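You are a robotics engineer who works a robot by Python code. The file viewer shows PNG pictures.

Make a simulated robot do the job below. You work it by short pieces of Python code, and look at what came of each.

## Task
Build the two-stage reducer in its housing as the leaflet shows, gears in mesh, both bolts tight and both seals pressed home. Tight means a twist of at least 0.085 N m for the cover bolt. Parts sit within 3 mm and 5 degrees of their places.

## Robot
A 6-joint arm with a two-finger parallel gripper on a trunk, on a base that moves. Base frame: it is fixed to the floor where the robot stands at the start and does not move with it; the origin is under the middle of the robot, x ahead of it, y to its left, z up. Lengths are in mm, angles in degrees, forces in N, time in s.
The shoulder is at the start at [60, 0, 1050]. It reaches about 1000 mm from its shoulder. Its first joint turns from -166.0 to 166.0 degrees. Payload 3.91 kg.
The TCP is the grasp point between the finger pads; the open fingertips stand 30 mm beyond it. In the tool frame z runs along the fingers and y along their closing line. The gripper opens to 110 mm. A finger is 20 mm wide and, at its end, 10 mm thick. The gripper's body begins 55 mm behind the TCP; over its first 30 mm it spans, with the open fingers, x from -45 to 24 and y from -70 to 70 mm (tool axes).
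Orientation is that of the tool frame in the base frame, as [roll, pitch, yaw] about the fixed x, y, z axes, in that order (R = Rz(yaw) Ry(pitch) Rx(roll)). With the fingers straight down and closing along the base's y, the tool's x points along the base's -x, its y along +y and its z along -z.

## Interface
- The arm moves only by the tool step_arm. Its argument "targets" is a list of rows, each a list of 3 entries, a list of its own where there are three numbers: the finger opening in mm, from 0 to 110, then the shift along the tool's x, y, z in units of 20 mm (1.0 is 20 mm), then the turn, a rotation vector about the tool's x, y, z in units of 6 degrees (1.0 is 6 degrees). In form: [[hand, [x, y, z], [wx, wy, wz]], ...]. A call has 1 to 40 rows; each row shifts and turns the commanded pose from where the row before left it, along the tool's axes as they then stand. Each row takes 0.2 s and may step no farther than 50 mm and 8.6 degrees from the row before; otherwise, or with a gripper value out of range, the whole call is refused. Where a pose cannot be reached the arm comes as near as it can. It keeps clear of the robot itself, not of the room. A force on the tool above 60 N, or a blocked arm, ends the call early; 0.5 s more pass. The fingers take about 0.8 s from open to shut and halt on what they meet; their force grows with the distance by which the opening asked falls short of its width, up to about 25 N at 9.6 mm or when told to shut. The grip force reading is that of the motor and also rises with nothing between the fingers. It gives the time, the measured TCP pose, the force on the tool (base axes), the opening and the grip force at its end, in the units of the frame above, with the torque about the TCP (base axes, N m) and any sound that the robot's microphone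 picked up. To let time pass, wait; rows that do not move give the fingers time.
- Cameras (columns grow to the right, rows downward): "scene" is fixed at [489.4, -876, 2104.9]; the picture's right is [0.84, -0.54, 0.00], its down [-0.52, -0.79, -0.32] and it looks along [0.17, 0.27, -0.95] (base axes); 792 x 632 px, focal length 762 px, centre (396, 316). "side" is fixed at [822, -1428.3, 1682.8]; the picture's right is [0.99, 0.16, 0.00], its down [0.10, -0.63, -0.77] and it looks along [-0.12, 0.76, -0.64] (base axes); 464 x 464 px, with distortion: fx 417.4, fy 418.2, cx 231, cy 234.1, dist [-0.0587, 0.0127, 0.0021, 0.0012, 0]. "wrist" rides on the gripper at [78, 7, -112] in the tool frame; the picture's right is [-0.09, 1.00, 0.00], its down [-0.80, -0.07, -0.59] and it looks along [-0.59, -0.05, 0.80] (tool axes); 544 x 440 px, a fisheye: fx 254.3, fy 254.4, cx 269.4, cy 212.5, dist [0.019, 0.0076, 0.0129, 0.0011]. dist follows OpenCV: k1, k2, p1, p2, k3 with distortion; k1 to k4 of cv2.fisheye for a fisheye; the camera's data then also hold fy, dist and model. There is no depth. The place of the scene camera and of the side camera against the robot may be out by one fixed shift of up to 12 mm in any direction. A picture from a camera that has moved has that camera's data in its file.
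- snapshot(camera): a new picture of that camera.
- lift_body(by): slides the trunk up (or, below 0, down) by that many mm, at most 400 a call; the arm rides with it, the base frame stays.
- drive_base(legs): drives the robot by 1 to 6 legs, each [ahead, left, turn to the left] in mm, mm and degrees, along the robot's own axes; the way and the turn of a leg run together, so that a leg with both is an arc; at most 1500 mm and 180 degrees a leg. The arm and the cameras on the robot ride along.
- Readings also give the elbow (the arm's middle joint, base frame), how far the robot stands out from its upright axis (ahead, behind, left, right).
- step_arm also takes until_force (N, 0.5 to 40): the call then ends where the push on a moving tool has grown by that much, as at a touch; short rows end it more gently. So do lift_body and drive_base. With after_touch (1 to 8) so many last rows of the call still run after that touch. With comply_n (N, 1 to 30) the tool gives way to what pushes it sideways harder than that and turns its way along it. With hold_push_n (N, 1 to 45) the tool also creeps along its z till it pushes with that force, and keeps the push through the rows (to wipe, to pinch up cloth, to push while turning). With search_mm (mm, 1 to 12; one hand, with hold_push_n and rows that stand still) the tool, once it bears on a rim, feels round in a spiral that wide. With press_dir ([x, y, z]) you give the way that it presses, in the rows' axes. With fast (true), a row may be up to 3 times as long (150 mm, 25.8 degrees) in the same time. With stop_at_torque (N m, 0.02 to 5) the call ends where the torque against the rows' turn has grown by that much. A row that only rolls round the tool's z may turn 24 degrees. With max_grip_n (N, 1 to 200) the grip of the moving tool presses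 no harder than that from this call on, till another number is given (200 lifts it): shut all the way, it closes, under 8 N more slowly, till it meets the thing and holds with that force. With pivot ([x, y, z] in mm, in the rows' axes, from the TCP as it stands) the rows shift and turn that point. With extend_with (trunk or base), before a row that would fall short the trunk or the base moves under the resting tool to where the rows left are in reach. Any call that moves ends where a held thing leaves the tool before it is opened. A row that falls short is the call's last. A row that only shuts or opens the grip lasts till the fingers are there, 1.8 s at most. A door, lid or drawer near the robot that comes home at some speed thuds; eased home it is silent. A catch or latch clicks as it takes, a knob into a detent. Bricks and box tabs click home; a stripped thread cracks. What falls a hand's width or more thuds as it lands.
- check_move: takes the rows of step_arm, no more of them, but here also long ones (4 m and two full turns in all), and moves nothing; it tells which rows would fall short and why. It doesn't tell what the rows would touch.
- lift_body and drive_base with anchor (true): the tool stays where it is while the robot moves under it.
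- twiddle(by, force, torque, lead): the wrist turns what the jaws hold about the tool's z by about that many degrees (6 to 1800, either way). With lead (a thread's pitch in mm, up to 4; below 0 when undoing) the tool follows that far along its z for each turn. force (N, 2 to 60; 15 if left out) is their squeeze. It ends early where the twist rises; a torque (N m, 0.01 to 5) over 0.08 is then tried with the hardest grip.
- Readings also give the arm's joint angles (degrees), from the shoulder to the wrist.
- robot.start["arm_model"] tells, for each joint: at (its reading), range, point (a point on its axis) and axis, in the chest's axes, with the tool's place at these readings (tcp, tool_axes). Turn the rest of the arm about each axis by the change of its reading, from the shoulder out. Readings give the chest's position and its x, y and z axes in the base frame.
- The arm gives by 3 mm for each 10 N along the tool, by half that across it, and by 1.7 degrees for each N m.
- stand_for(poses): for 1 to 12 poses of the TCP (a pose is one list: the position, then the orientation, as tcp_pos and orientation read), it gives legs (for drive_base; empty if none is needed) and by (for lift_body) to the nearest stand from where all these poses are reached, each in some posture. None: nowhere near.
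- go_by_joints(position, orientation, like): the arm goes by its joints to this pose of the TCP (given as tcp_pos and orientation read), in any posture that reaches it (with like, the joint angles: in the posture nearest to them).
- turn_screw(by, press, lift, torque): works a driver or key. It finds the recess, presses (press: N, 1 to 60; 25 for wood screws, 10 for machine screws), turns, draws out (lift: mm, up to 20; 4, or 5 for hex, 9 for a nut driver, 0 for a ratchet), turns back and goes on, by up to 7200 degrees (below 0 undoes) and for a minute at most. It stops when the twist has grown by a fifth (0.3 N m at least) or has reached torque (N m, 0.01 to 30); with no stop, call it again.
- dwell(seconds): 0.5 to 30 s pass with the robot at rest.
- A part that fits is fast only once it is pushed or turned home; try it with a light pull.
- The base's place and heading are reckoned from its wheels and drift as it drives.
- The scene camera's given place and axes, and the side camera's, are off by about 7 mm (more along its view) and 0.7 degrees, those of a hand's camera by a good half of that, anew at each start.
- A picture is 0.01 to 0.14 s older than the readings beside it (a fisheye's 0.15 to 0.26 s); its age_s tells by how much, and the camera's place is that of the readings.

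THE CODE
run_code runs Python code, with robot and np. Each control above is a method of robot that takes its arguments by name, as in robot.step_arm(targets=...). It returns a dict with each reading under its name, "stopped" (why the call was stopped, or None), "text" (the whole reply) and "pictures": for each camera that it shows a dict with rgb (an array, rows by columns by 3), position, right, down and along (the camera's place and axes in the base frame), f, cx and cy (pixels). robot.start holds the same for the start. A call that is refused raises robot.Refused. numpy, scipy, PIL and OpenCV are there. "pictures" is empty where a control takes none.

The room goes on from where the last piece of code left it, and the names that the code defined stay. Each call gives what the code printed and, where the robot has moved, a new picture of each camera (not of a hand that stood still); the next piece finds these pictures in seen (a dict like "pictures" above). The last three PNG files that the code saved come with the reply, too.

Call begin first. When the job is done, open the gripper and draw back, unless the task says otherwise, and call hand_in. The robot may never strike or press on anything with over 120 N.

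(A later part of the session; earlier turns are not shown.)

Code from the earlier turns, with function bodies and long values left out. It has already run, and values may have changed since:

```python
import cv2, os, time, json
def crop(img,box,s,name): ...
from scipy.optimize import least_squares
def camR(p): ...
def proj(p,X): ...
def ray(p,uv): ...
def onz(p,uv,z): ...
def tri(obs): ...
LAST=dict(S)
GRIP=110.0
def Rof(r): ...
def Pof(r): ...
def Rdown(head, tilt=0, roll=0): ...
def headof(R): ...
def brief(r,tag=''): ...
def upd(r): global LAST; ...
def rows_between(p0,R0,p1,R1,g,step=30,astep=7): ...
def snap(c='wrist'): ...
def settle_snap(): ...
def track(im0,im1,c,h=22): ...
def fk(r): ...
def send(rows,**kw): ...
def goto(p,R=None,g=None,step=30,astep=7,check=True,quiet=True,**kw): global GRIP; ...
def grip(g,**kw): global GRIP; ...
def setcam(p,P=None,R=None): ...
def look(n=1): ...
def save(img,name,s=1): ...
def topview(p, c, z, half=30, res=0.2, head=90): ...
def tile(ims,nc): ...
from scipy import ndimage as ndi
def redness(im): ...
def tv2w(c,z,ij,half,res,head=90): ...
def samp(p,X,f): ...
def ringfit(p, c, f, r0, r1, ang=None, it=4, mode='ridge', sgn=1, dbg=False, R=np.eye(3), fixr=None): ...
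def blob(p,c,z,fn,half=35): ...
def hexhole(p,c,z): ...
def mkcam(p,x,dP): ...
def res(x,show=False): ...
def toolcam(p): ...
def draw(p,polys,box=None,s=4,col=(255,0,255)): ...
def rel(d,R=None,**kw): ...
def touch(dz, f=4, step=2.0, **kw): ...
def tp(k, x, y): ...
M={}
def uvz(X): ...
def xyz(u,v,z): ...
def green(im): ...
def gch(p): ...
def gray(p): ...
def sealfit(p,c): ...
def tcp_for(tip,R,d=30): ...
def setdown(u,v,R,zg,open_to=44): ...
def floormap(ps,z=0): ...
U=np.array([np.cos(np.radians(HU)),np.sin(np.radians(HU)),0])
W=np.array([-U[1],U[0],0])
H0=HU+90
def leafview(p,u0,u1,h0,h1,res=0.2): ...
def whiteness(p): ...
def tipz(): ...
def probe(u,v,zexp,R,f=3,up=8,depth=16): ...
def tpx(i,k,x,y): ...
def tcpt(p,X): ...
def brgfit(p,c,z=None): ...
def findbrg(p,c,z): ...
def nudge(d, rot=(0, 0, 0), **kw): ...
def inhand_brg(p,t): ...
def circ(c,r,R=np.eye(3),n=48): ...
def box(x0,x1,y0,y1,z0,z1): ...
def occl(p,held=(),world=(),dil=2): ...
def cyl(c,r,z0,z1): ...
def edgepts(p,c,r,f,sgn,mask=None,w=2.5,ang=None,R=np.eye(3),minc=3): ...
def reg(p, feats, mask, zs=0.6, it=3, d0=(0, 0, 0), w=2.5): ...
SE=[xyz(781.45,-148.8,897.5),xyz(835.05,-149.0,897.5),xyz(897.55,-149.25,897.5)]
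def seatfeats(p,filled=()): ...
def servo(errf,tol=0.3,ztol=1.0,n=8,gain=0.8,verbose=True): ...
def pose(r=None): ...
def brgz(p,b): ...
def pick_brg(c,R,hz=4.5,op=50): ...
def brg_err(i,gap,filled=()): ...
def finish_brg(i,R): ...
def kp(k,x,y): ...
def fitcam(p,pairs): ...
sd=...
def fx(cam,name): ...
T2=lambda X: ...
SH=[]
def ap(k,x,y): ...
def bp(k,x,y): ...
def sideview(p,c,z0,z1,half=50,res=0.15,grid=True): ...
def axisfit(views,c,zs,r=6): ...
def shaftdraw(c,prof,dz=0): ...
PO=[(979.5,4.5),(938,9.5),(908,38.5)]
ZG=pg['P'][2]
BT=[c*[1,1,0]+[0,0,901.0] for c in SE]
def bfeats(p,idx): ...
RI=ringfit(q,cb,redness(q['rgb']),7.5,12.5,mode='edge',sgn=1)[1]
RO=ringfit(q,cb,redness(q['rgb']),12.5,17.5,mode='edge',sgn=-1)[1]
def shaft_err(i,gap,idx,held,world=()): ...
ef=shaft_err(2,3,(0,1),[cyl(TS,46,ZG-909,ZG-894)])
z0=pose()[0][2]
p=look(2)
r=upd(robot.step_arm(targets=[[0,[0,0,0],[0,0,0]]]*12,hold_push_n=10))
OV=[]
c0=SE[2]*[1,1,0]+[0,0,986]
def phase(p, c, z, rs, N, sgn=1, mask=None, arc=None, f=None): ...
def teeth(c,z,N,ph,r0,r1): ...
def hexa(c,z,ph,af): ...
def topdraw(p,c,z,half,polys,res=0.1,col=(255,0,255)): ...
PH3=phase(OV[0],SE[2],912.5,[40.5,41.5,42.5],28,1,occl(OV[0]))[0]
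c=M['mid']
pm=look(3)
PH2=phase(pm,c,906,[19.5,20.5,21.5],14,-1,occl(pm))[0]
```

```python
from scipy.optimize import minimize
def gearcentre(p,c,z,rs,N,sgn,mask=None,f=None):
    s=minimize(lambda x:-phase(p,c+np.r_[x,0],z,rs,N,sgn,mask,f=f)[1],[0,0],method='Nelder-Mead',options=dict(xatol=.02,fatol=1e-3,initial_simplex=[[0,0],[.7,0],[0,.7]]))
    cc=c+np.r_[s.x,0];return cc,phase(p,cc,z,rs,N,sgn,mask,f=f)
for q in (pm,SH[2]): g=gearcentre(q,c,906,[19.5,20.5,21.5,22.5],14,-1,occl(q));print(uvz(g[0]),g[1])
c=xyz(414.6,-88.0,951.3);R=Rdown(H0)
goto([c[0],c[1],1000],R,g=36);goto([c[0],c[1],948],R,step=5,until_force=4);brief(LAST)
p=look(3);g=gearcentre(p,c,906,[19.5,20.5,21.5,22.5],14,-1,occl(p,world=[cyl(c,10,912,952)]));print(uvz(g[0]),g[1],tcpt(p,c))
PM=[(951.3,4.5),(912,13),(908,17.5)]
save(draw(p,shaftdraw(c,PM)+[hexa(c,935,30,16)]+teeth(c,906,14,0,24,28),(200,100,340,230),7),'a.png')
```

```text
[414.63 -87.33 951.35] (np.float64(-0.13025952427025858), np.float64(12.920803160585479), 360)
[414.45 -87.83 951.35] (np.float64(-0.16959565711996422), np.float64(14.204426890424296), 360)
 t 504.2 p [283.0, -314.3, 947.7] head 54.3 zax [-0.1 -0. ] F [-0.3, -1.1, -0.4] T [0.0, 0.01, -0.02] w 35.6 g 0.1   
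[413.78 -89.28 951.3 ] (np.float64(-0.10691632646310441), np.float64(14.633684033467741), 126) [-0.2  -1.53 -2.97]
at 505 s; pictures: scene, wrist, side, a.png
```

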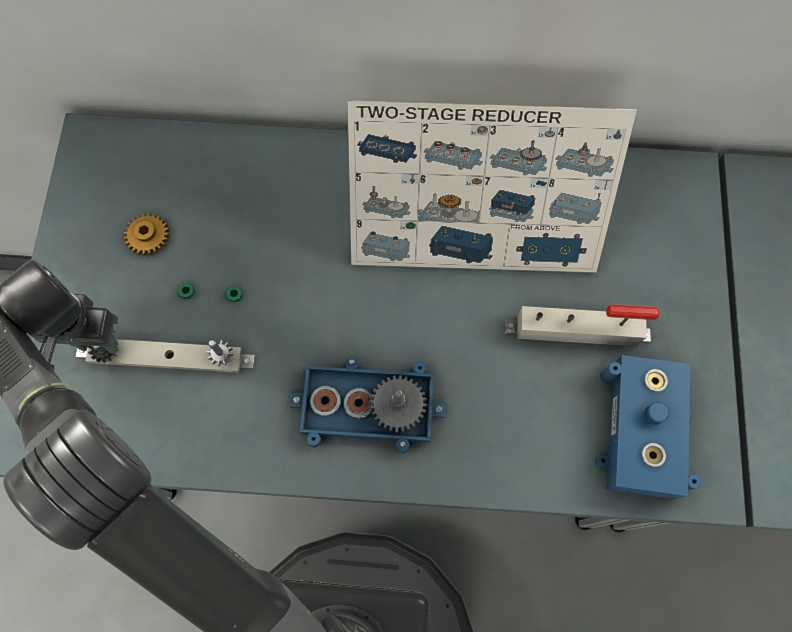

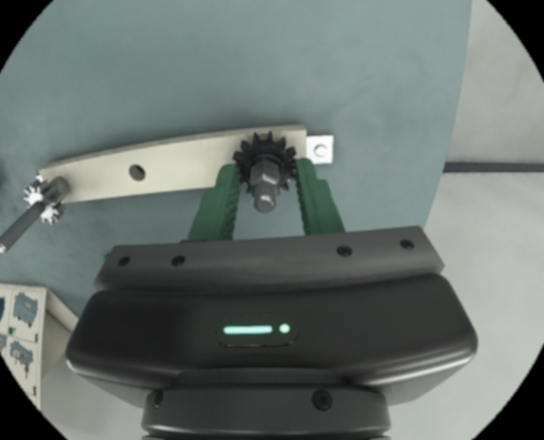

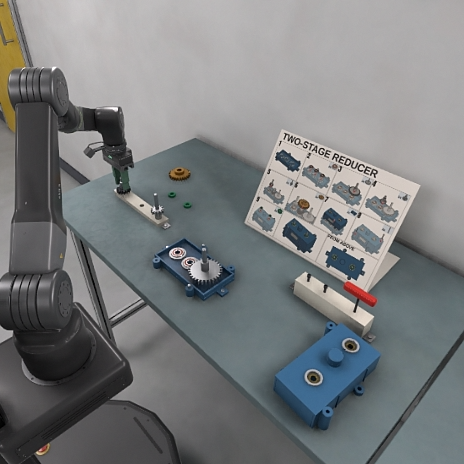

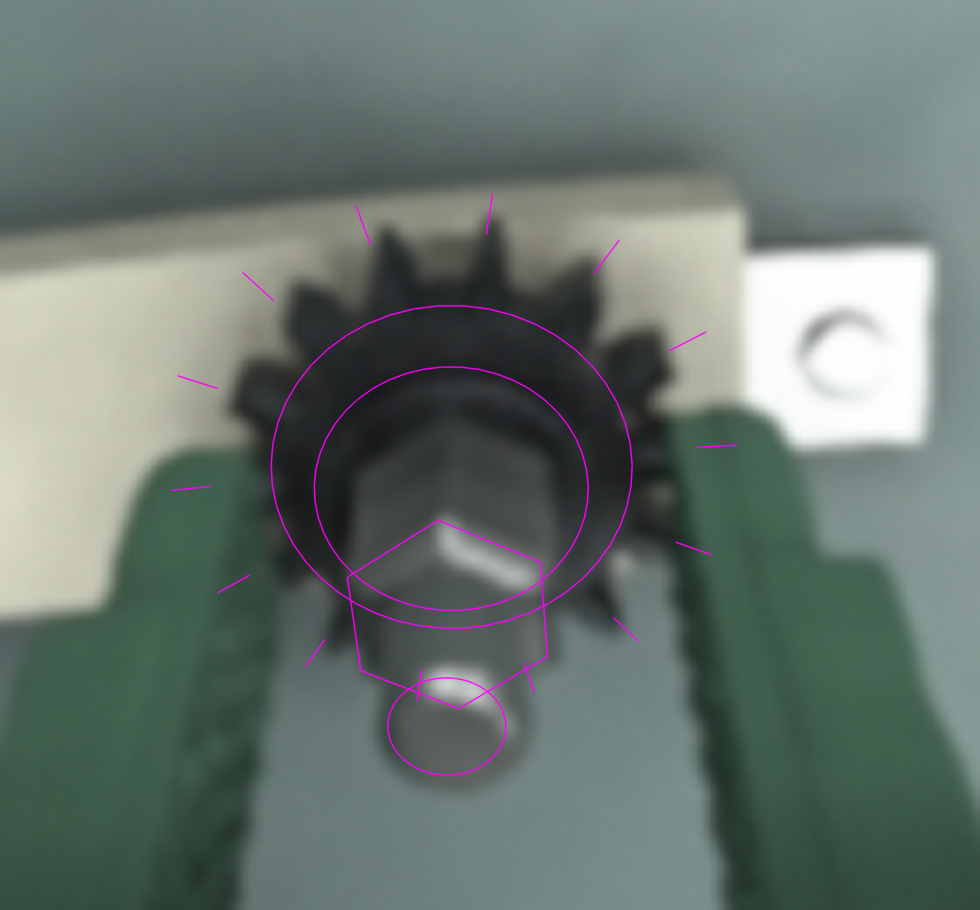

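```python
nudge(p['R']@np.array([0,-1.0,0]))
r=grip(0,max_grip_n=200);brief(r)
pg=look(3);TS=tcpt(pg,c);print(TS,pg['r']['ft_force'],pg['r']['grip_width'],pg['r']['grasp_force']);ZG=pg['P'][2]
r=send([[GRIP,[0,0,-.1],[0,0,0]]]*10,until_force=12);brief(r)
r=upd(robot.dwell(seconds=1));brief(r)
p=look(3);TS[1]=0.1
save(np.hstack([draw(toolcam(q),[circ([TS[0],TS[1],ZG-z],r_) for z,r_ in PM+[(951.3-2,6)]],(215,120,320,225),7) for q in (pg,p)]),'a.png')
```

```text
t 506.0 p [284.1, -314.5, 948.3] head 54.3 zax [-0.1 -0.1] F [-0.4, 0.4, 0.1] T [-0.01, 0.01, 0.03] w 16.7 g 24.4   
[-0.23 -0.01 -2.89] [-0.5, 0.0, 0.6] 16.7 25.2
 t 509.0 p [284.3, -314.3, 968.3] head 54.3 zax [-0.1 -0.1] F [-0.1, -0.8, -2.6] T [-0.01, -0.01, -0.01] w 16.7 g 25.2   
 t 510.0 p [284.4, -314.2, 968.2] head 54.3 zax [-0.1 -0.1] F [0.1, 0.2, -1.8] T [0.01, -0.01, -0.01] w 16.7 g 25.3
at 511 s; pictures: scene, wrist, side, a.png
```

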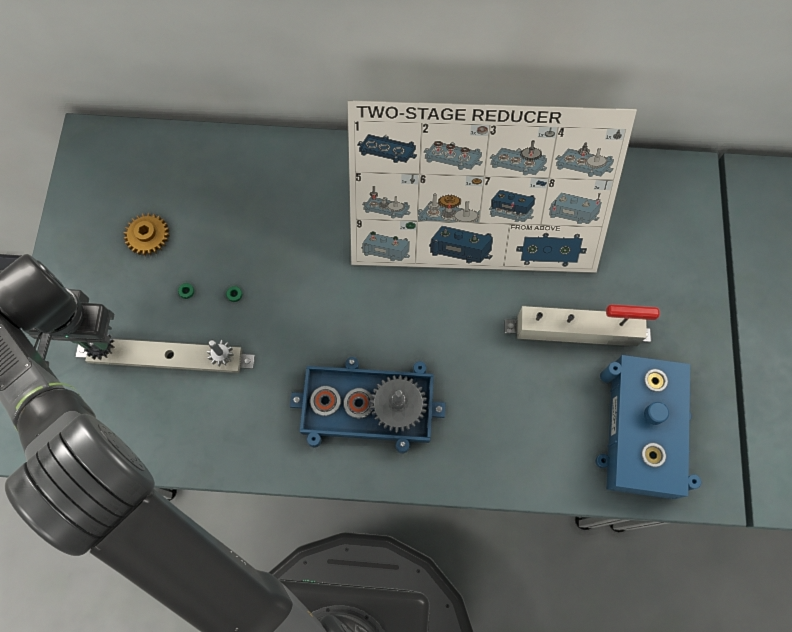

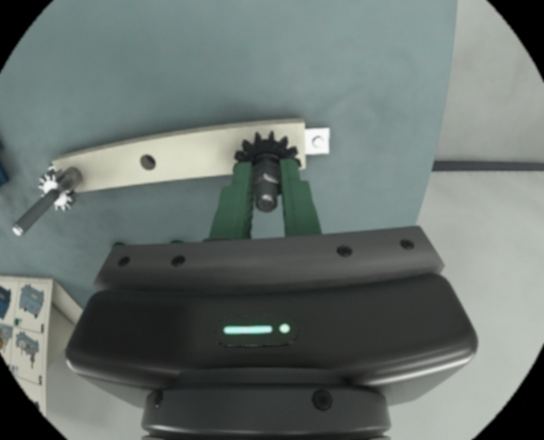

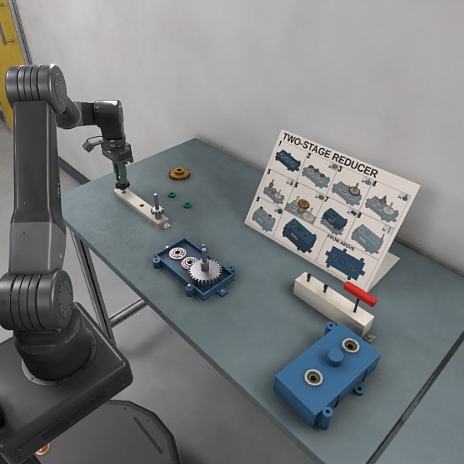

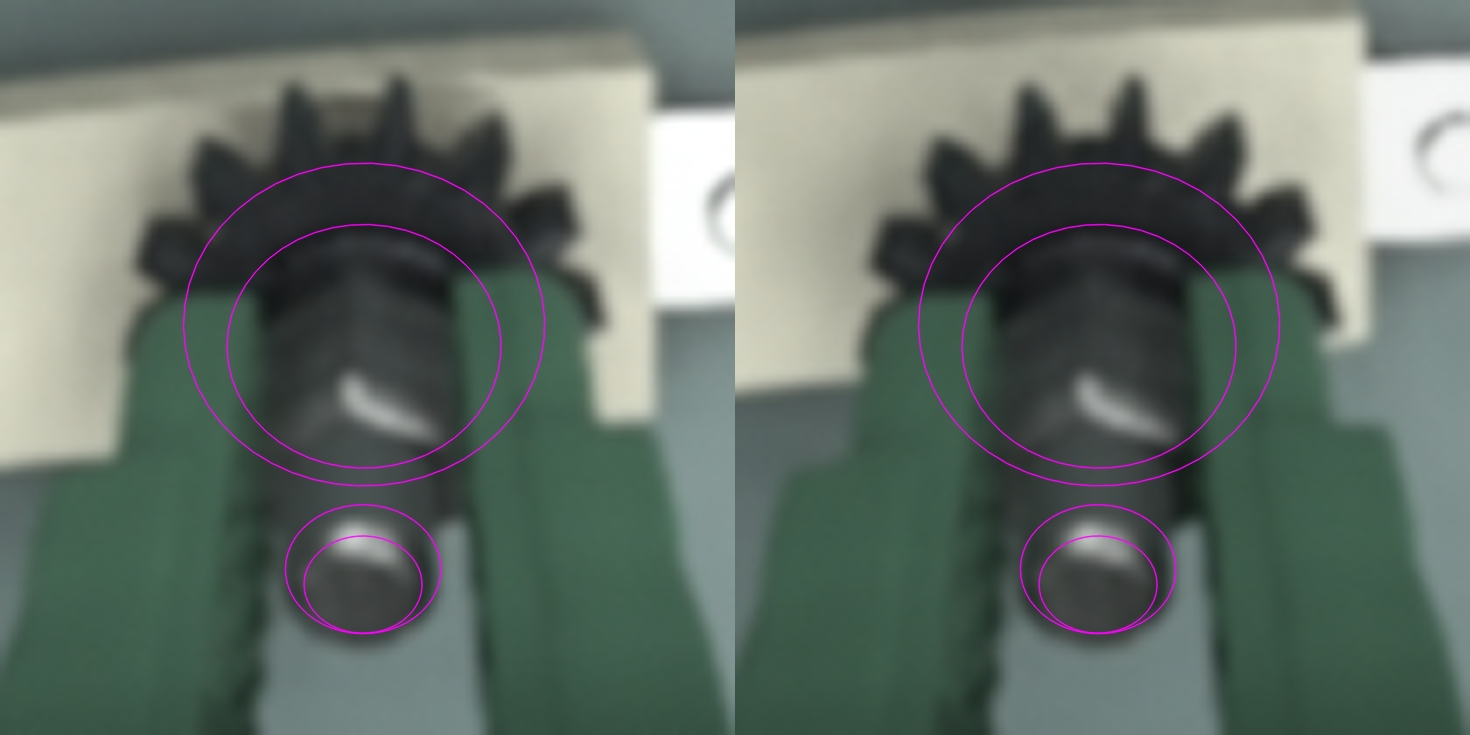

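```python
TS=np.array([-0.3,0.0,TS[2]]);LB_=ZG-883.0;hg=headof(pg['R'])
rel([0,0,110],step=15)
R=Rdown(hg-90.0)
goto([SE[1][0],SE[1][1],1075],R,step=20,astep=5)
goto([SE[1][0],SE[1][1],901+LB_+11],R,step=8,until_force=4);brief(LAST);assert not LAST['stopped']
ef=shaft_err(1,6,(0,),[cyl(TS,24,ZG-909,ZG-894)])
p,e=servo(ef,tol=0.35);print(ef.d,headof(p['R'])-hg)
save(draw(p,[circ(BT[i]+ef.d[0],r_) for i in(0,) for r_ in(RI,RO)]+[p['P']+circ([TS[0],TS[1],ZG-z],r_)@p['R'].T for z,r_ in PM],(190,30,350,240),4),'a.png')
q=fx(sd,'side');save(q['rgb'][225:290,160:235],'b.png',10)
```

```text
t 522.4 p [587.5, -611.1, 974.7] head -35.9 zax [0.  0.2] F [0.7, -0.3, -1.9] T [0.01, 0.0, 0.01] w 16.7 g 25.2   
  err [-0.08  0.11 -3.24]
  err [ 0.11 -0.59 -0.33]
  err [ 0.16 -0.45 -0.23]
  err [0.2  0.84 0.04]
  err [-0.72  0.06  0.57]
  err [-0.67  0.23 -0.35]
  err [ 0.42 -0.61 -0.23]
  err [ 0.46 -0.61 -0.6 ]
(array([-0.26,  0.03, -0.69]), 216, 0.09581496695436531) -90.0480574414396
at 530 s; pictures: scene, wrist, side, a.png, b.png
```

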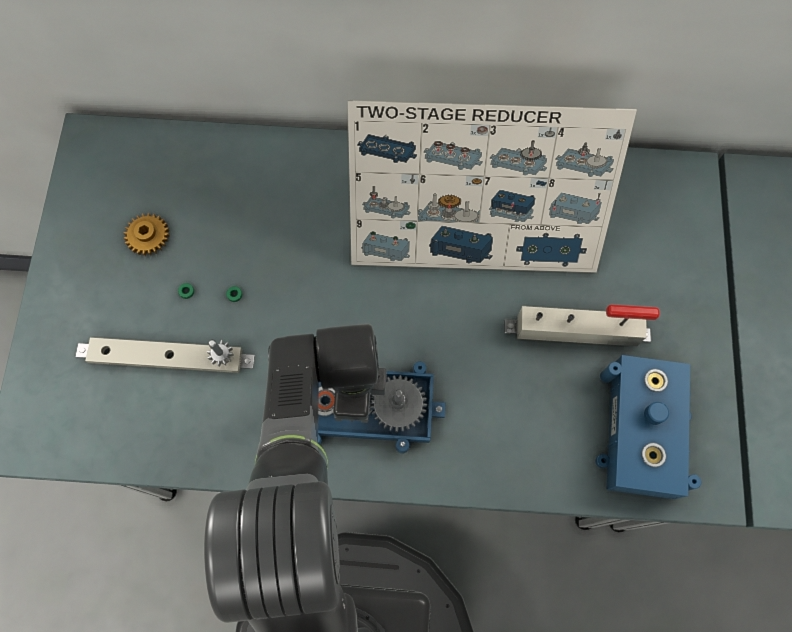

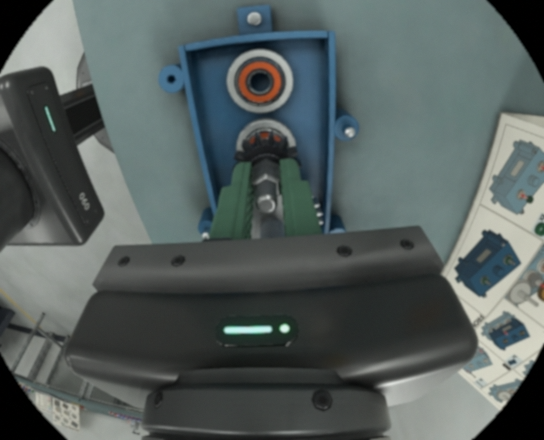

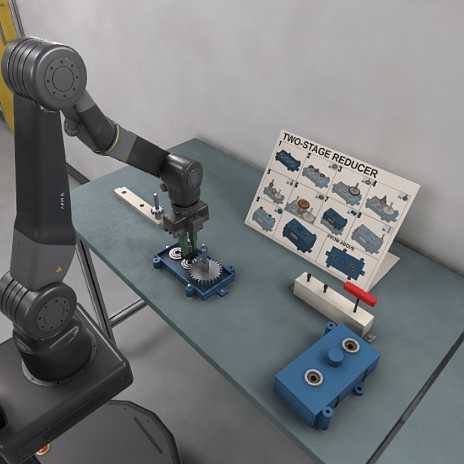

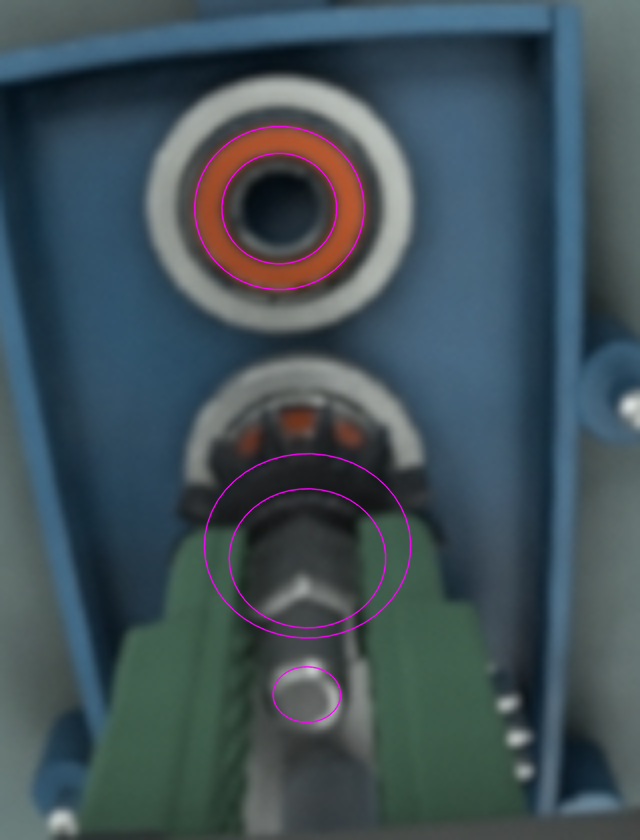

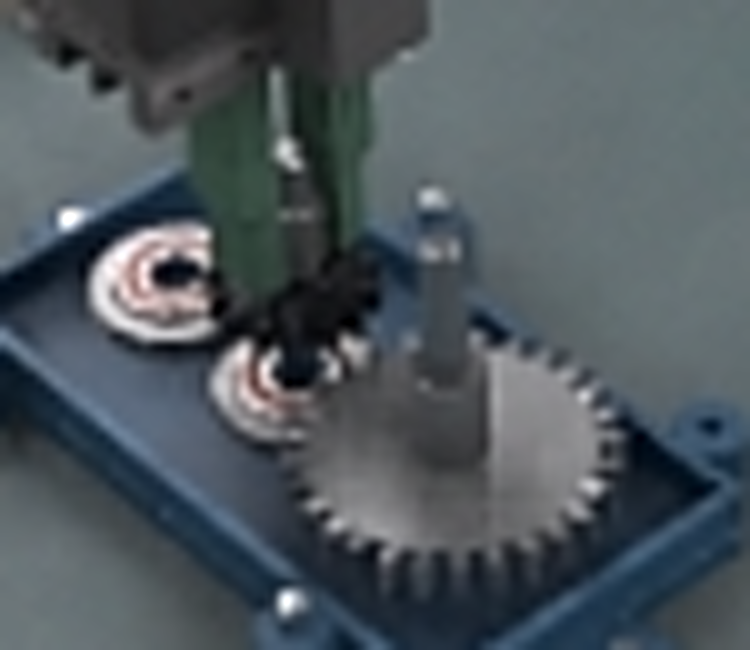

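```python
p,e=servo(ef,tol=0.45,gain=0.5,n=6)
z0=pose()[0][2]
r=touch(20,5,0.8);brief(r);print(z0,pose()[0][2],pose()[0][2]-ZG)
p=look(2);print(uvz(ef(p)));brief(LAST)
```

```text
err [ 0.41 -0.6  -0.23]
  err [-0.63  0.52 -0.02]
  err [ 0.5  -0.18 -0.86]
  err [-0.03  0.16  0.1 ]
 t 538.2 p [587.7, -610.4, 954.9] head -35.9 zax [0.  0.2] F [0.4, 0.8, -0.7] T [0.01, -0.01, 0.02] w 16.7 g 24.9 STOP: stopped in row 22: the force on the tool changed by as much as was asked; the commanded pose now lies on the row's line, as far along as the tool got 
971.9007952438081 955.3296845789333 6.918535455499182
[ 0.01 -0.14 16.65]
 t 538.7 p [587.7, -610.4, 954.9] head -35.9 zax [-0.   0.3] F [-1.0, 0.3, -1.7] T [0.02, 0.0, 0.01] w 16.7 g 25.5
at 539 s; pictures: scene, wrist, side
```

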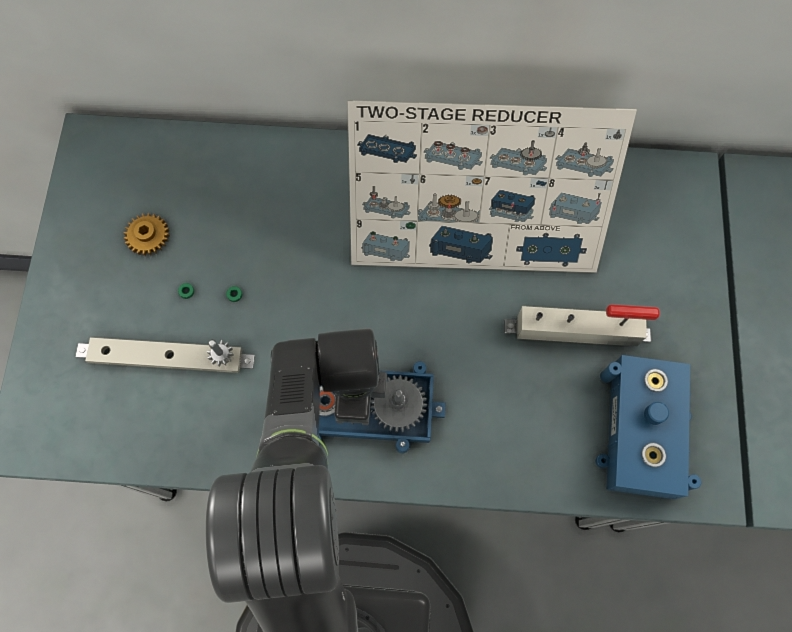

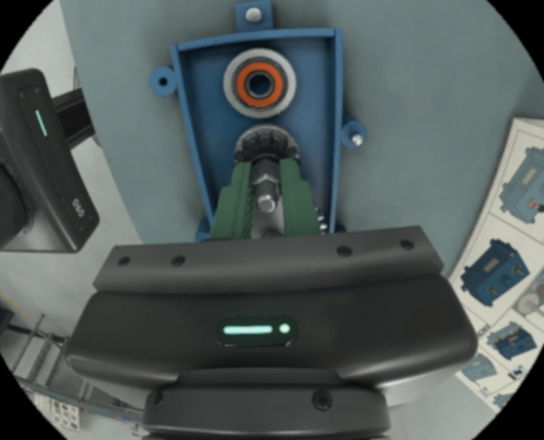

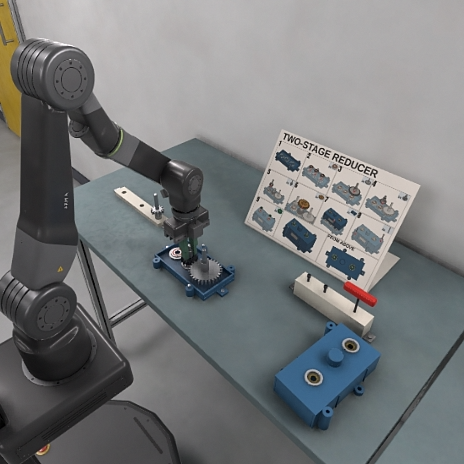

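```python
r=upd(robot.step_arm(targets=[[0,[0,0,0],[0,0,0]]]*10,hold_push_n=8));brief(r);print(pose()[0][2]-ZG)
nudge([0,0,2.0]);grip(36);rel([0,0,80],step=8)
goto(xyz(828,-73,1030),Rdown(H0),g=60);p2=look(3)
mk=occl(p2)
print('mid',phase(p2,SE[1],913,[19.5,20.5,21.5],14,1,mk,arc=(40,320)),'out',phase(p2,SE[2],912.5,[40.5,41.5,42.5],28,1,mk,arc=(-140,140)))
save(topdraw(p2,SE[1]+U*20,913,60,teeth(SE[2],912.5,28,0,46,48)[:11]+teeth(SE[1],913,14,12.86,25,28),.12),'a.png')
goto(xyz(700,-40,1040),Rdown(H0));goto(xyz(602,-12,1020),Rdown(H0));pi_=look(3)
c=M['inp'];g=gearcentre(pi_,c,923,[16.5,17.5,18.5,19.5],12,-1,occl(pi_));print('inp',uvz(g[0]),g[1])
goto(xyz(470,110,1000),Rdown(H0+20));pb=look(3)
cg,a_=blob(pb,xyz(447,125,0),893,lambda im:(im[...,0].astype(int)-im[...,2]>40),55);print(uvz(cg),a_)
save(np.hstack([topdraw(pi_,c,923,30,teeth(c,923,12,g[1][0],22,26),.08),topview(pb,cg,903.5,45,.12,H0)]),'b.png')
```

```text
t 540.9 p [587.6, -610.4, 954.9] head -35.9 zax [0.  0.4] F [0.3, 1.4, 6.1] T [-0.02, 0.01, 0.0] w 16.7 g 25.4   
6.51787290042148
mid (np.float64(-0.8552093778009965), np.float64(12.277269210633637), 280) out (np.float64(-0.9528744318746005), np.float64(9.599321248197601), 280)
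inp [609.18 -88.2  979.45] (np.float64(-0.3187914403447854), np.float64(10.954492607308712), 360)
[445.73 123.22 893.  ] 3826.08
at 555 s; pictures: scene, wrist, side, a.png, b.png
```

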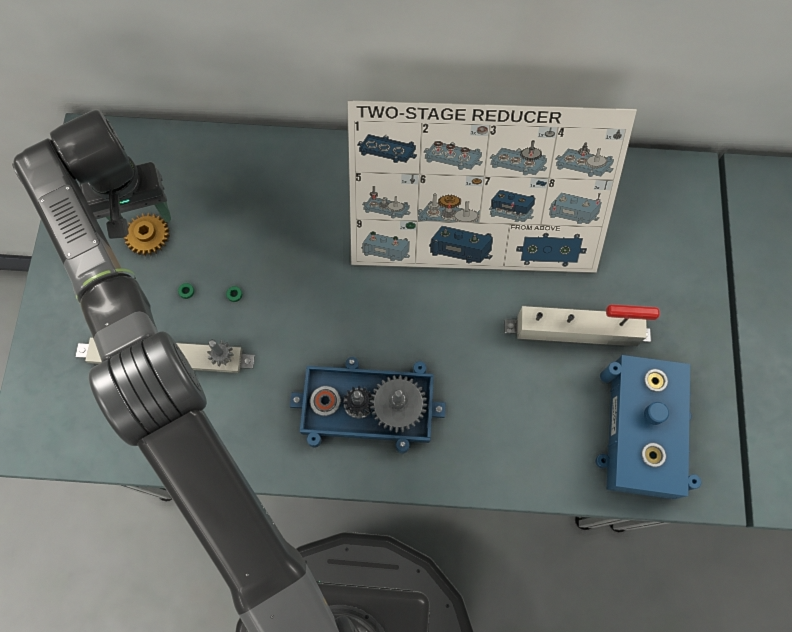

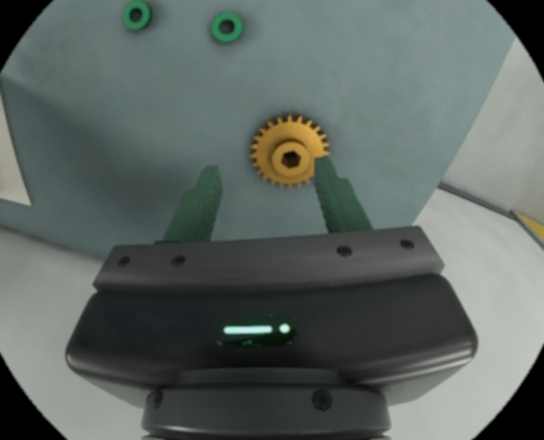

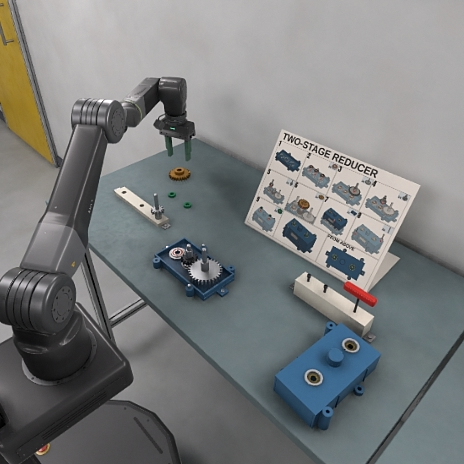

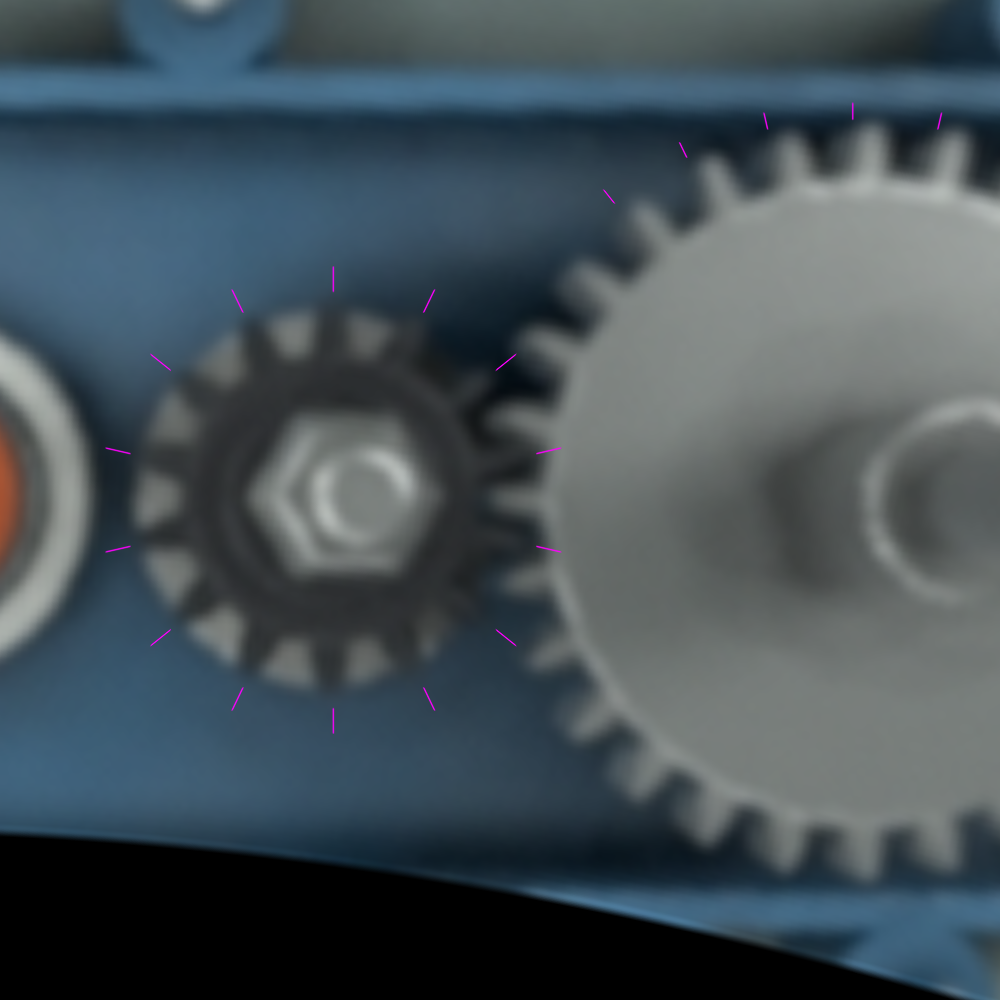

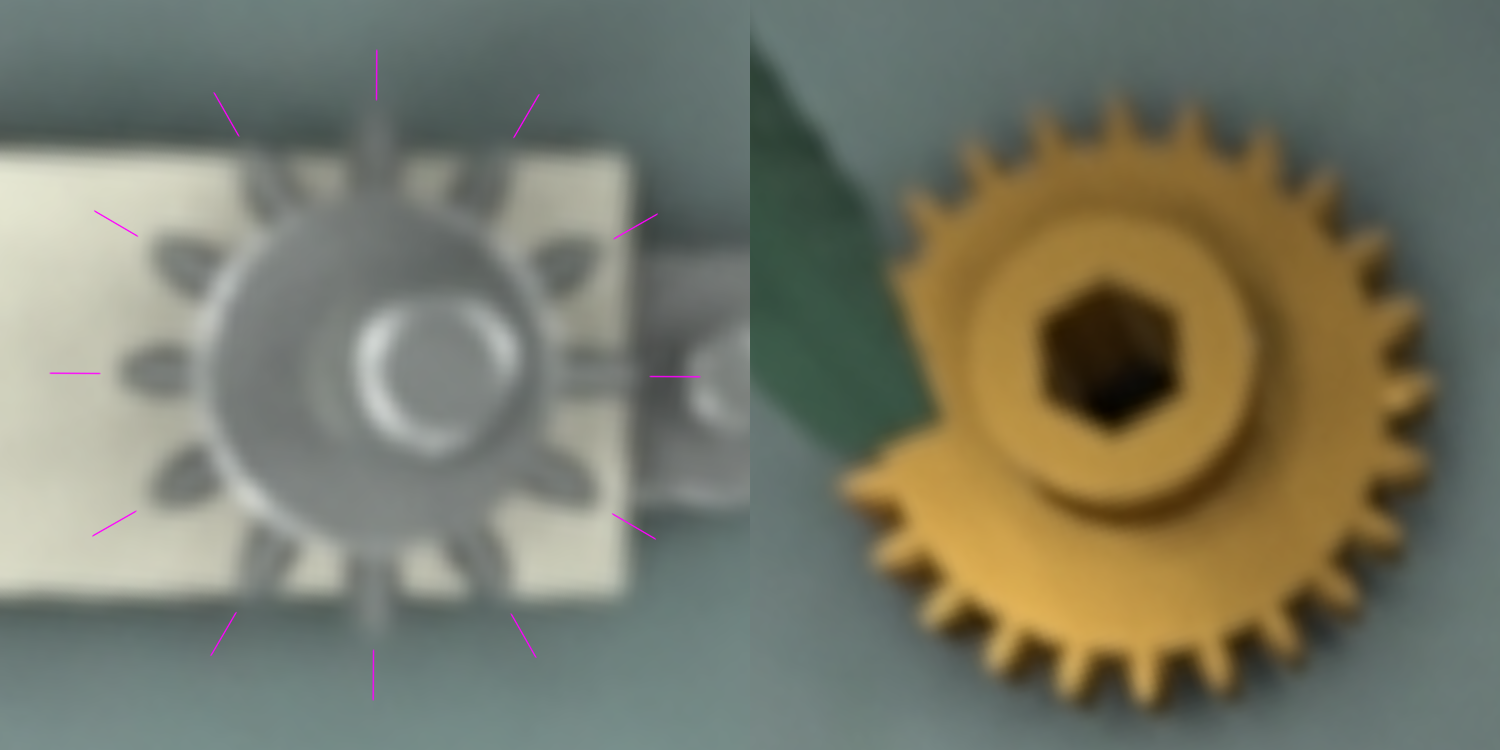

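```python
c=xyz(609.35,-88.5,979.5);R=Rdown(H0-15)
goto([c[0],c[1],1040],R,g=34);goto([c[0],c[1],1020],R,step=10);goto([c[0],c[1],977],R,step=5,until_force=4);brief(LAST)
def centre_on(c,tol=0.5,n=4):
    for k in range(n):
        p=look();e=(c-p['P'])*[1,1,0]
        if np.linalg.norm(e)<tol: break
        nudge(e*.6)
    return p
p=centre_on(c);print(tcpt(p,c))
PI=[(979.5,4.5),(977.5,6),(925,14.3)]
im0=draw(look(2),shaftdraw(c,PI),(215,105,320,225),6)
r=grip(0,max_grip_n=200);brief(r)
pg=look(3);TS=tcpt(pg,c);print(TS,pg['r']['ft_force'],pg['r']['grip_width'],pg['r']['grasp_force']);ZG=pg['P'][2];hg=headof(pg['R'])
r=send([[GRIP,[0,0,-.1],[0,0,0]]]*10,until_force=12);brief(r)
p=look(3);TS[1]=0.0
save(np.hstack([im0]+[draw(toolcam(q),[circ([TS[0],TS[1],ZG-z],r_) for z,r_ in PI],(215,105,320,225),6) for q in (pg,p)]),'a.png')
```

```text
t 560.1 p [441.4, -430.6, 976.7] head 39.1 zax [-0.1 -0.1] F [0.8, 0.8, 0.3] T [-0.01, 0.01, 0.0] w 33.8 g 0.0   
[-0.37  0.15 -3.13]
 t 561.9 p [442.1, -430.0, 975.8] head 39.0 zax [0.1 0.3] F [-1.2, -0.4, 0.3] T [-0.02, 0.03, 0.01] w 11.6 g 24.8   
[-0.45  0.63 -3.19] [0.0, -0.3, 0.6] 11.6 24.7
 t 564.9 p [442.0, -431.6, 997.4] head 39.0 zax [0.1 0.3] F [0.3, -0.1, -1.3] T [0.03, 0.0, 0.0] w 11.6 g 24.9
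at 565 s; pictures: scene, wrist, side, a.png
```

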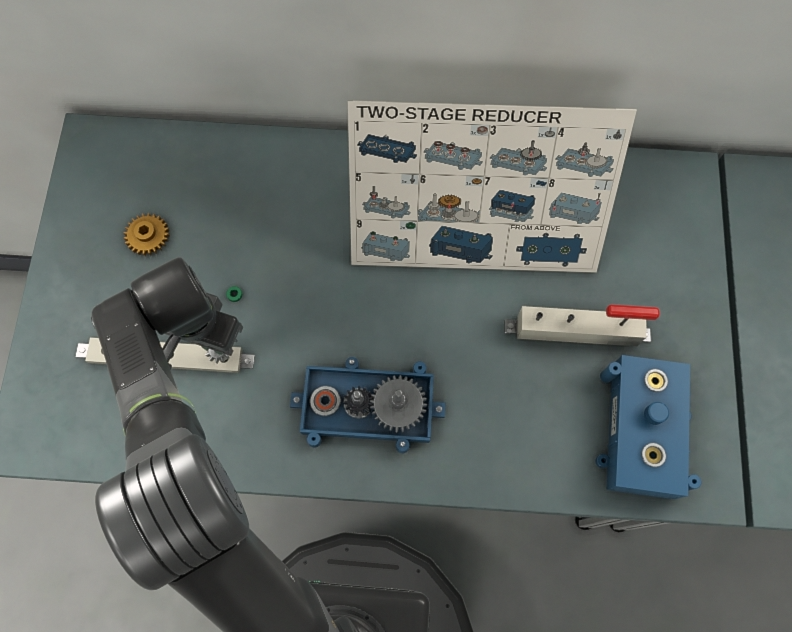

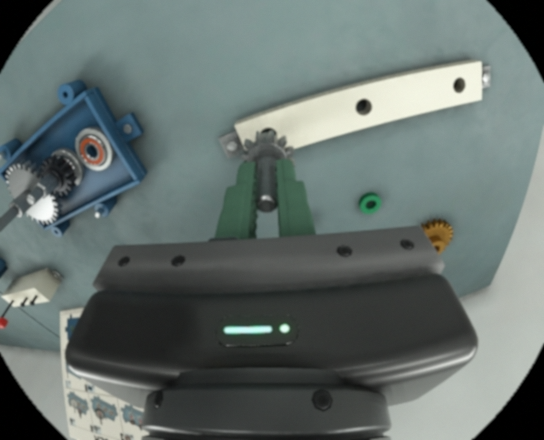

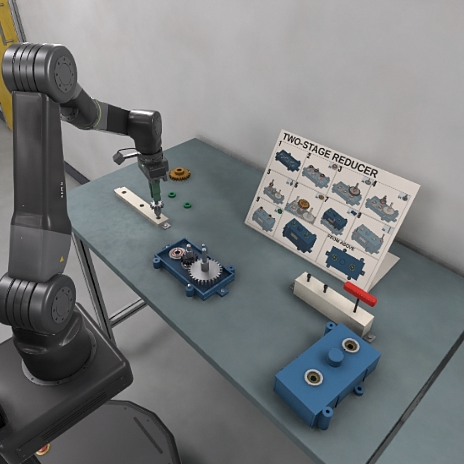

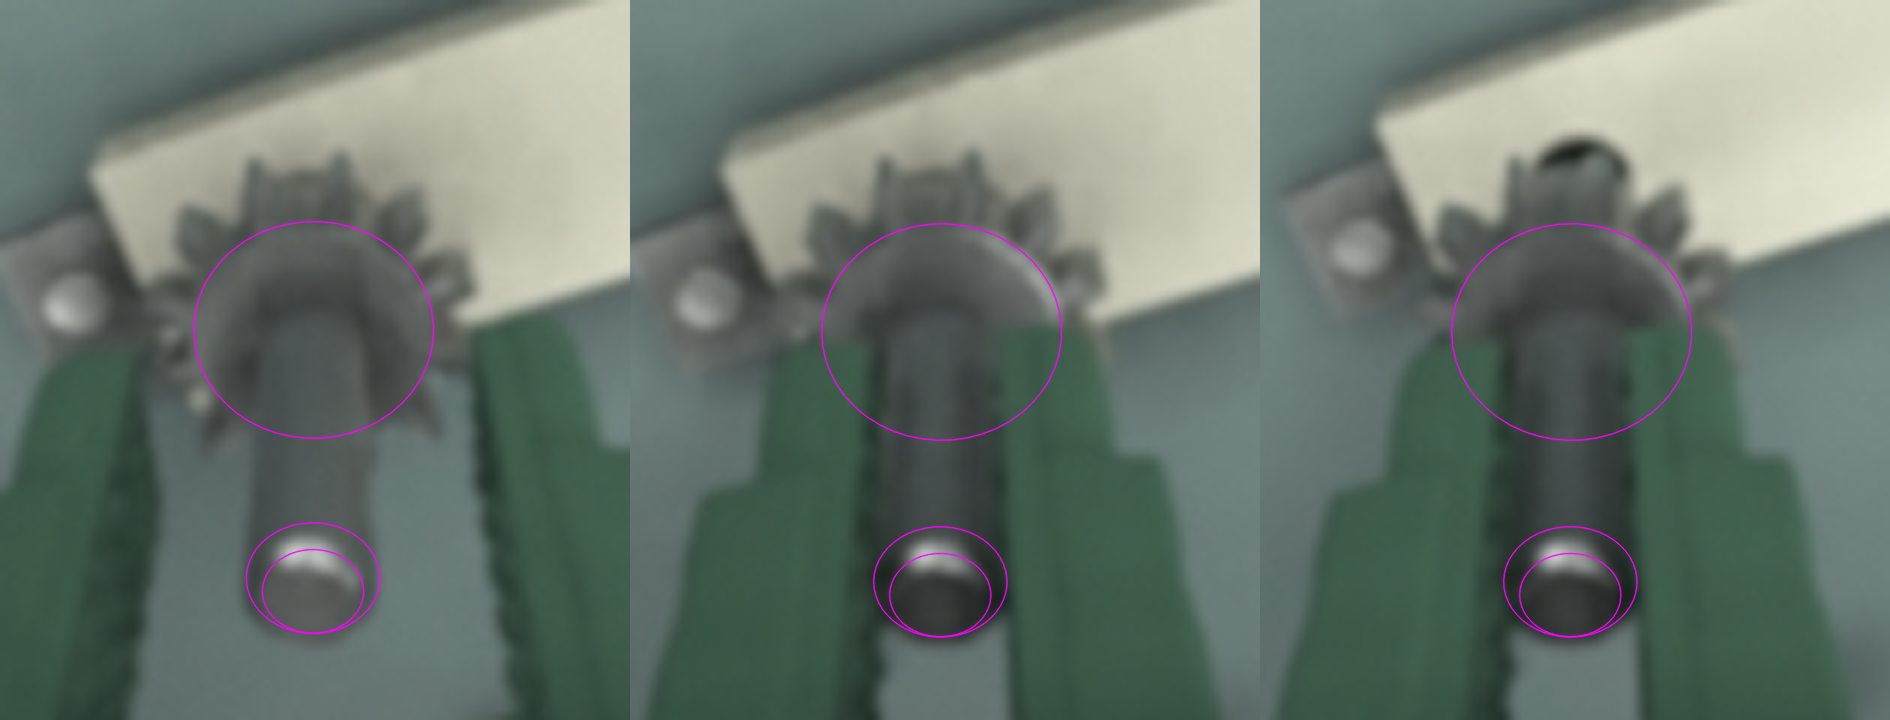

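```python
TS=np.array([-0.4,0.05,TS[2]]);LB_=ZG-883.0
rel([0,0,50],step=15)
R=Rdown(hg-75.0)
goto([SE[0][0],SE[0][1],1045],R,step=15,astep=5)
goto([SE[0][0],SE[0][1],901+LB_+9],R,step=8,until_force=4);brief(LAST);assert not LAST['stopped']
def shaft_err(i,gap,idx,held,world=(),extra=lambda p:[]):
    def f(p):
        mk=occl(p,held,world);d=reg(p,bfeats(p,idx)+extra(p),mk,w=2.0,zs=0.35);f.d=d
        return BT[i]+d[0]+[0,0,gap]-(p['P']+p['R']@np.array([TS[0],TS[1],LB_]))
    return f
ef=shaft_err(0,5,(0,),[cyl(TS,21,ZG-926,ZG-911),cyl(TS,10,ZG-926,ZG-893)])
p,e=servo(ef,tol=0.45,gain=0.6);print(ef.d,headof(p['R'])-hg)
save(draw(p,[circ(BT[i]+ef.d[0],r_) for i in(0,) for r_ in(RI,RO)]+[circ(SE[0]+ef.d[0],23.8)],(200,80,340,220),6),'a.png')
if ef.d[1]>25 and np.hypot(*e[:2])<.8:
    r=touch(19,5,0.8);brief(r);print(pose()[0][2]-ZG)
```

```text
t 572.7 p [546.2, -579.6, 1004.5] head -36.2 zax [-0.3 -0.2] F [-0.2, -0.1, -1.9] T [-0.04, -0.02, 0.02] w 11.6 g 24.9   
  err [-1.62  0.02 -4.64]
  err [-0.56  0.3  -2.26]
  err [-0.11 -0.41 -0.28]
(array([-0.42,  0.65,  0.13]), 53, 0.19986081926589172) -75.25202558299492
 t 580.6 p [544.7, -579.6, 983.1] head -35.9 zax [ 0.1 -0.1] F [0.3, 0.3, -1.1] T [-0.03, -0.01, -0.01] w 11.6 g 25.4 STOP: stopped in row 24: the force on the tool changed by as much as was asked; the commanded pose now lies on the row's line, as far along as the tool got 
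7.57329149362522
at 581 s; pictures: scene, wrist, side, a.png
```

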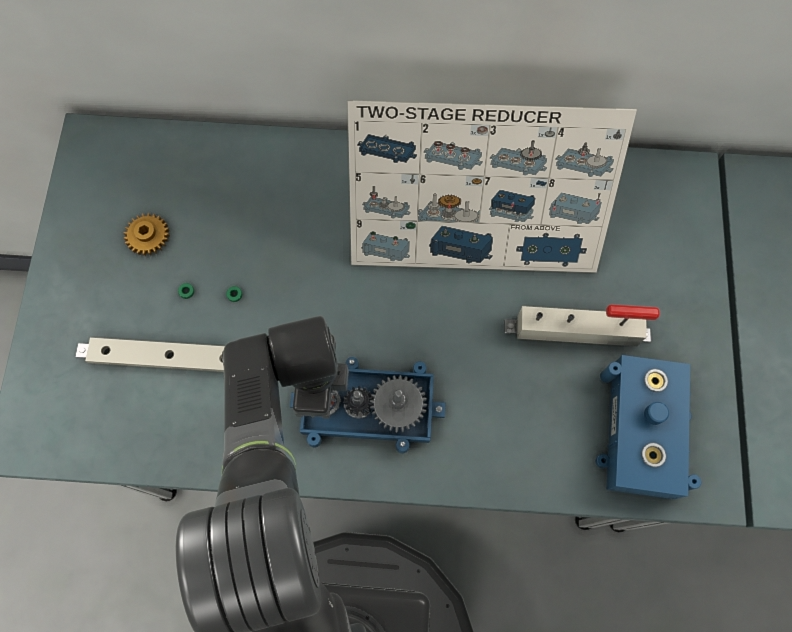

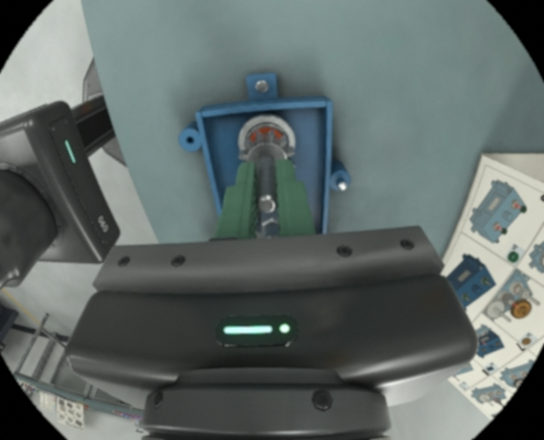

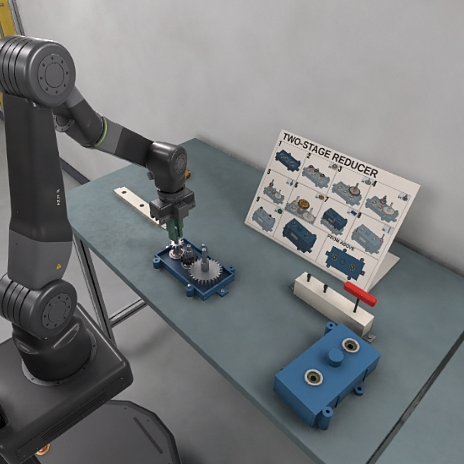

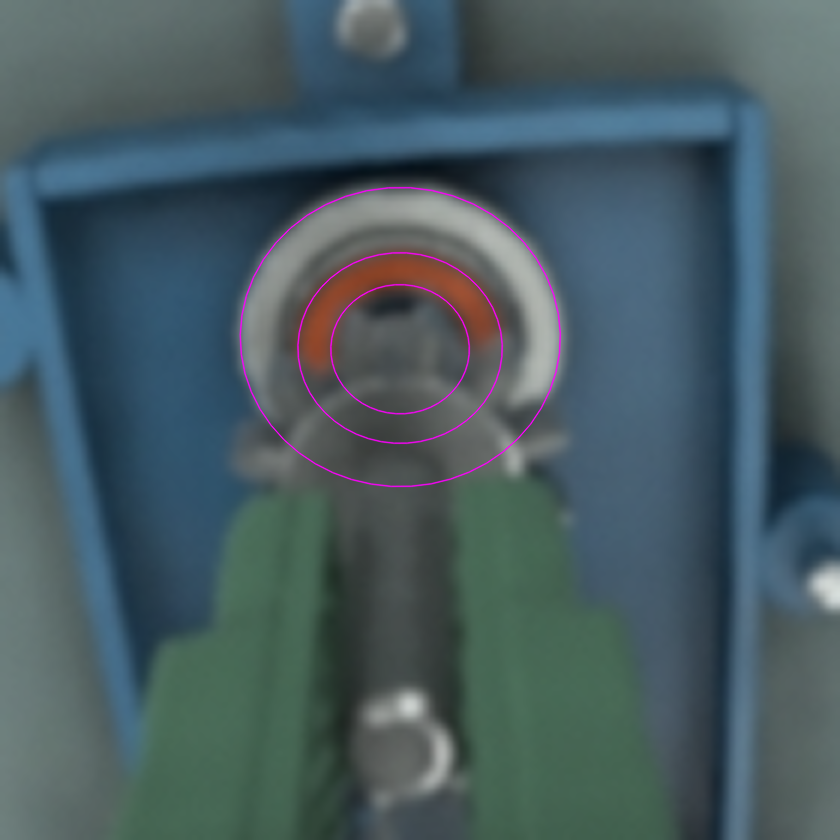

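```python
r=upd(robot.step_arm(targets=[[0,[0,0,0],[0,0,0]]]*10,hold_push_n=8));print(pose()[0][2]-ZG)
nudge([0,0,2.0]);grip(34);rel([0,0,60],step=8)
goto(xyz(800,-73,1035),Rdown(H0),g=60);p2=look(3);mk=occl(p2)
print('mid',phase(p2,SE[1],913,[19.5,20.5,21.5],14,-1,mk,arc=(70,290)),'inp',phase(p2,SE[0],930,[16.5,17.5,18.5,19.5],12,1,mk))
save(topdraw(p2,SE[0]+U*28,930,58,teeth(SE[0],930,12,15,22,25)+teeth(SE[1],913,14,12.86,25,28)+[hexa(SE[1],942,0,17)],.1),'a.png')
goto(xyz(650,0,1040),Rdown(H0));R=Rdown(H0+2)
goto(xyz(447,122,970),R,g=70);pb=look(3)
ZH=903.3
cg,ar=hexhole(pb,xyz(445,124,ZH),ZH);print(uvz(cg),ar,np.sqrt(ar/.866))
def hexfit(p,c,z):
    a=np.arange(0,360,2.);E=np.cos(np.radians(a))[:,None]*U+np.sin(np.radians(a))[:,None]*W;rr=np.arange(6,13,.1)
    v=samp(p,np.array([c[0],c[1],z])+E[:,None]*rr[None,:,None],gch(p));g=ndi.gaussian_filter1d(v,3,axis=1,order=1,mode='nearest');w=np.clip(g-.6*g.max(1,keepdims=True),0,None);rad=(w*rr).sum(1)/w.sum(1)
    pts=np.stack([np.cos(np.radians(a)),np.sin(np.radians(a))],1)*rad[:,None]
    def rs(x):
        n=np.radians(x[2]+30+60*np.arange(6));return ((pts-x[:2])@np.stack([np.cos(n),np.sin(n)])).max(1)-x[3]/2
    s=min((least_squares(rs,[0,0,a0,17],loss='cauchy',f_scale=.15) for a0 in(0,20,40)),key=lambda s:s.cost)
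    return np.array([c[0],c[1],z])+s.x[0]*U+s.x[1]*W,s.x[2]%60,s.x[3],np.median(np.abs(s.fun))
h=hexfit(pb,cg,ZH);print(uvz(h[0]),h[1:]);cg=h[0]
yel=lambda p:p['rgb'][...,0].astype(np.float32)-p['rgb'][...,2]
print('teeth',phase(pb,cg,890,[34.5,35.5,36.5],24,1,occl(pb),f=yel(pb)))
save(topdraw(pb,cg,ZH,45,[hexa(cg,ZH,h[1],h[2]),circ(cg,17),circ(cg-[0,0,11],32.2)],.1),'b.png')
```

```text
7.389349814495631
mid (np.float64(11.748188265997527), np.float64(6.199960098739978), 220) inp (np.float64(-1.6431478479534396), np.float64(4.808282487244557), 360)
[443.15 125.76 903.3 ] 240.20000000000002 16.654344944870246
[443.3 126.  903.3] (np.float64(33.187462292740534), np.float64(16.53425778065079), np.float64(0.06068252005171537))
teeth (np.float64(2.6274964813612365), np.float64(15.078064646346224), 360)
at 594 s; pictures: scene, wrist, side, a.png, b.png
```

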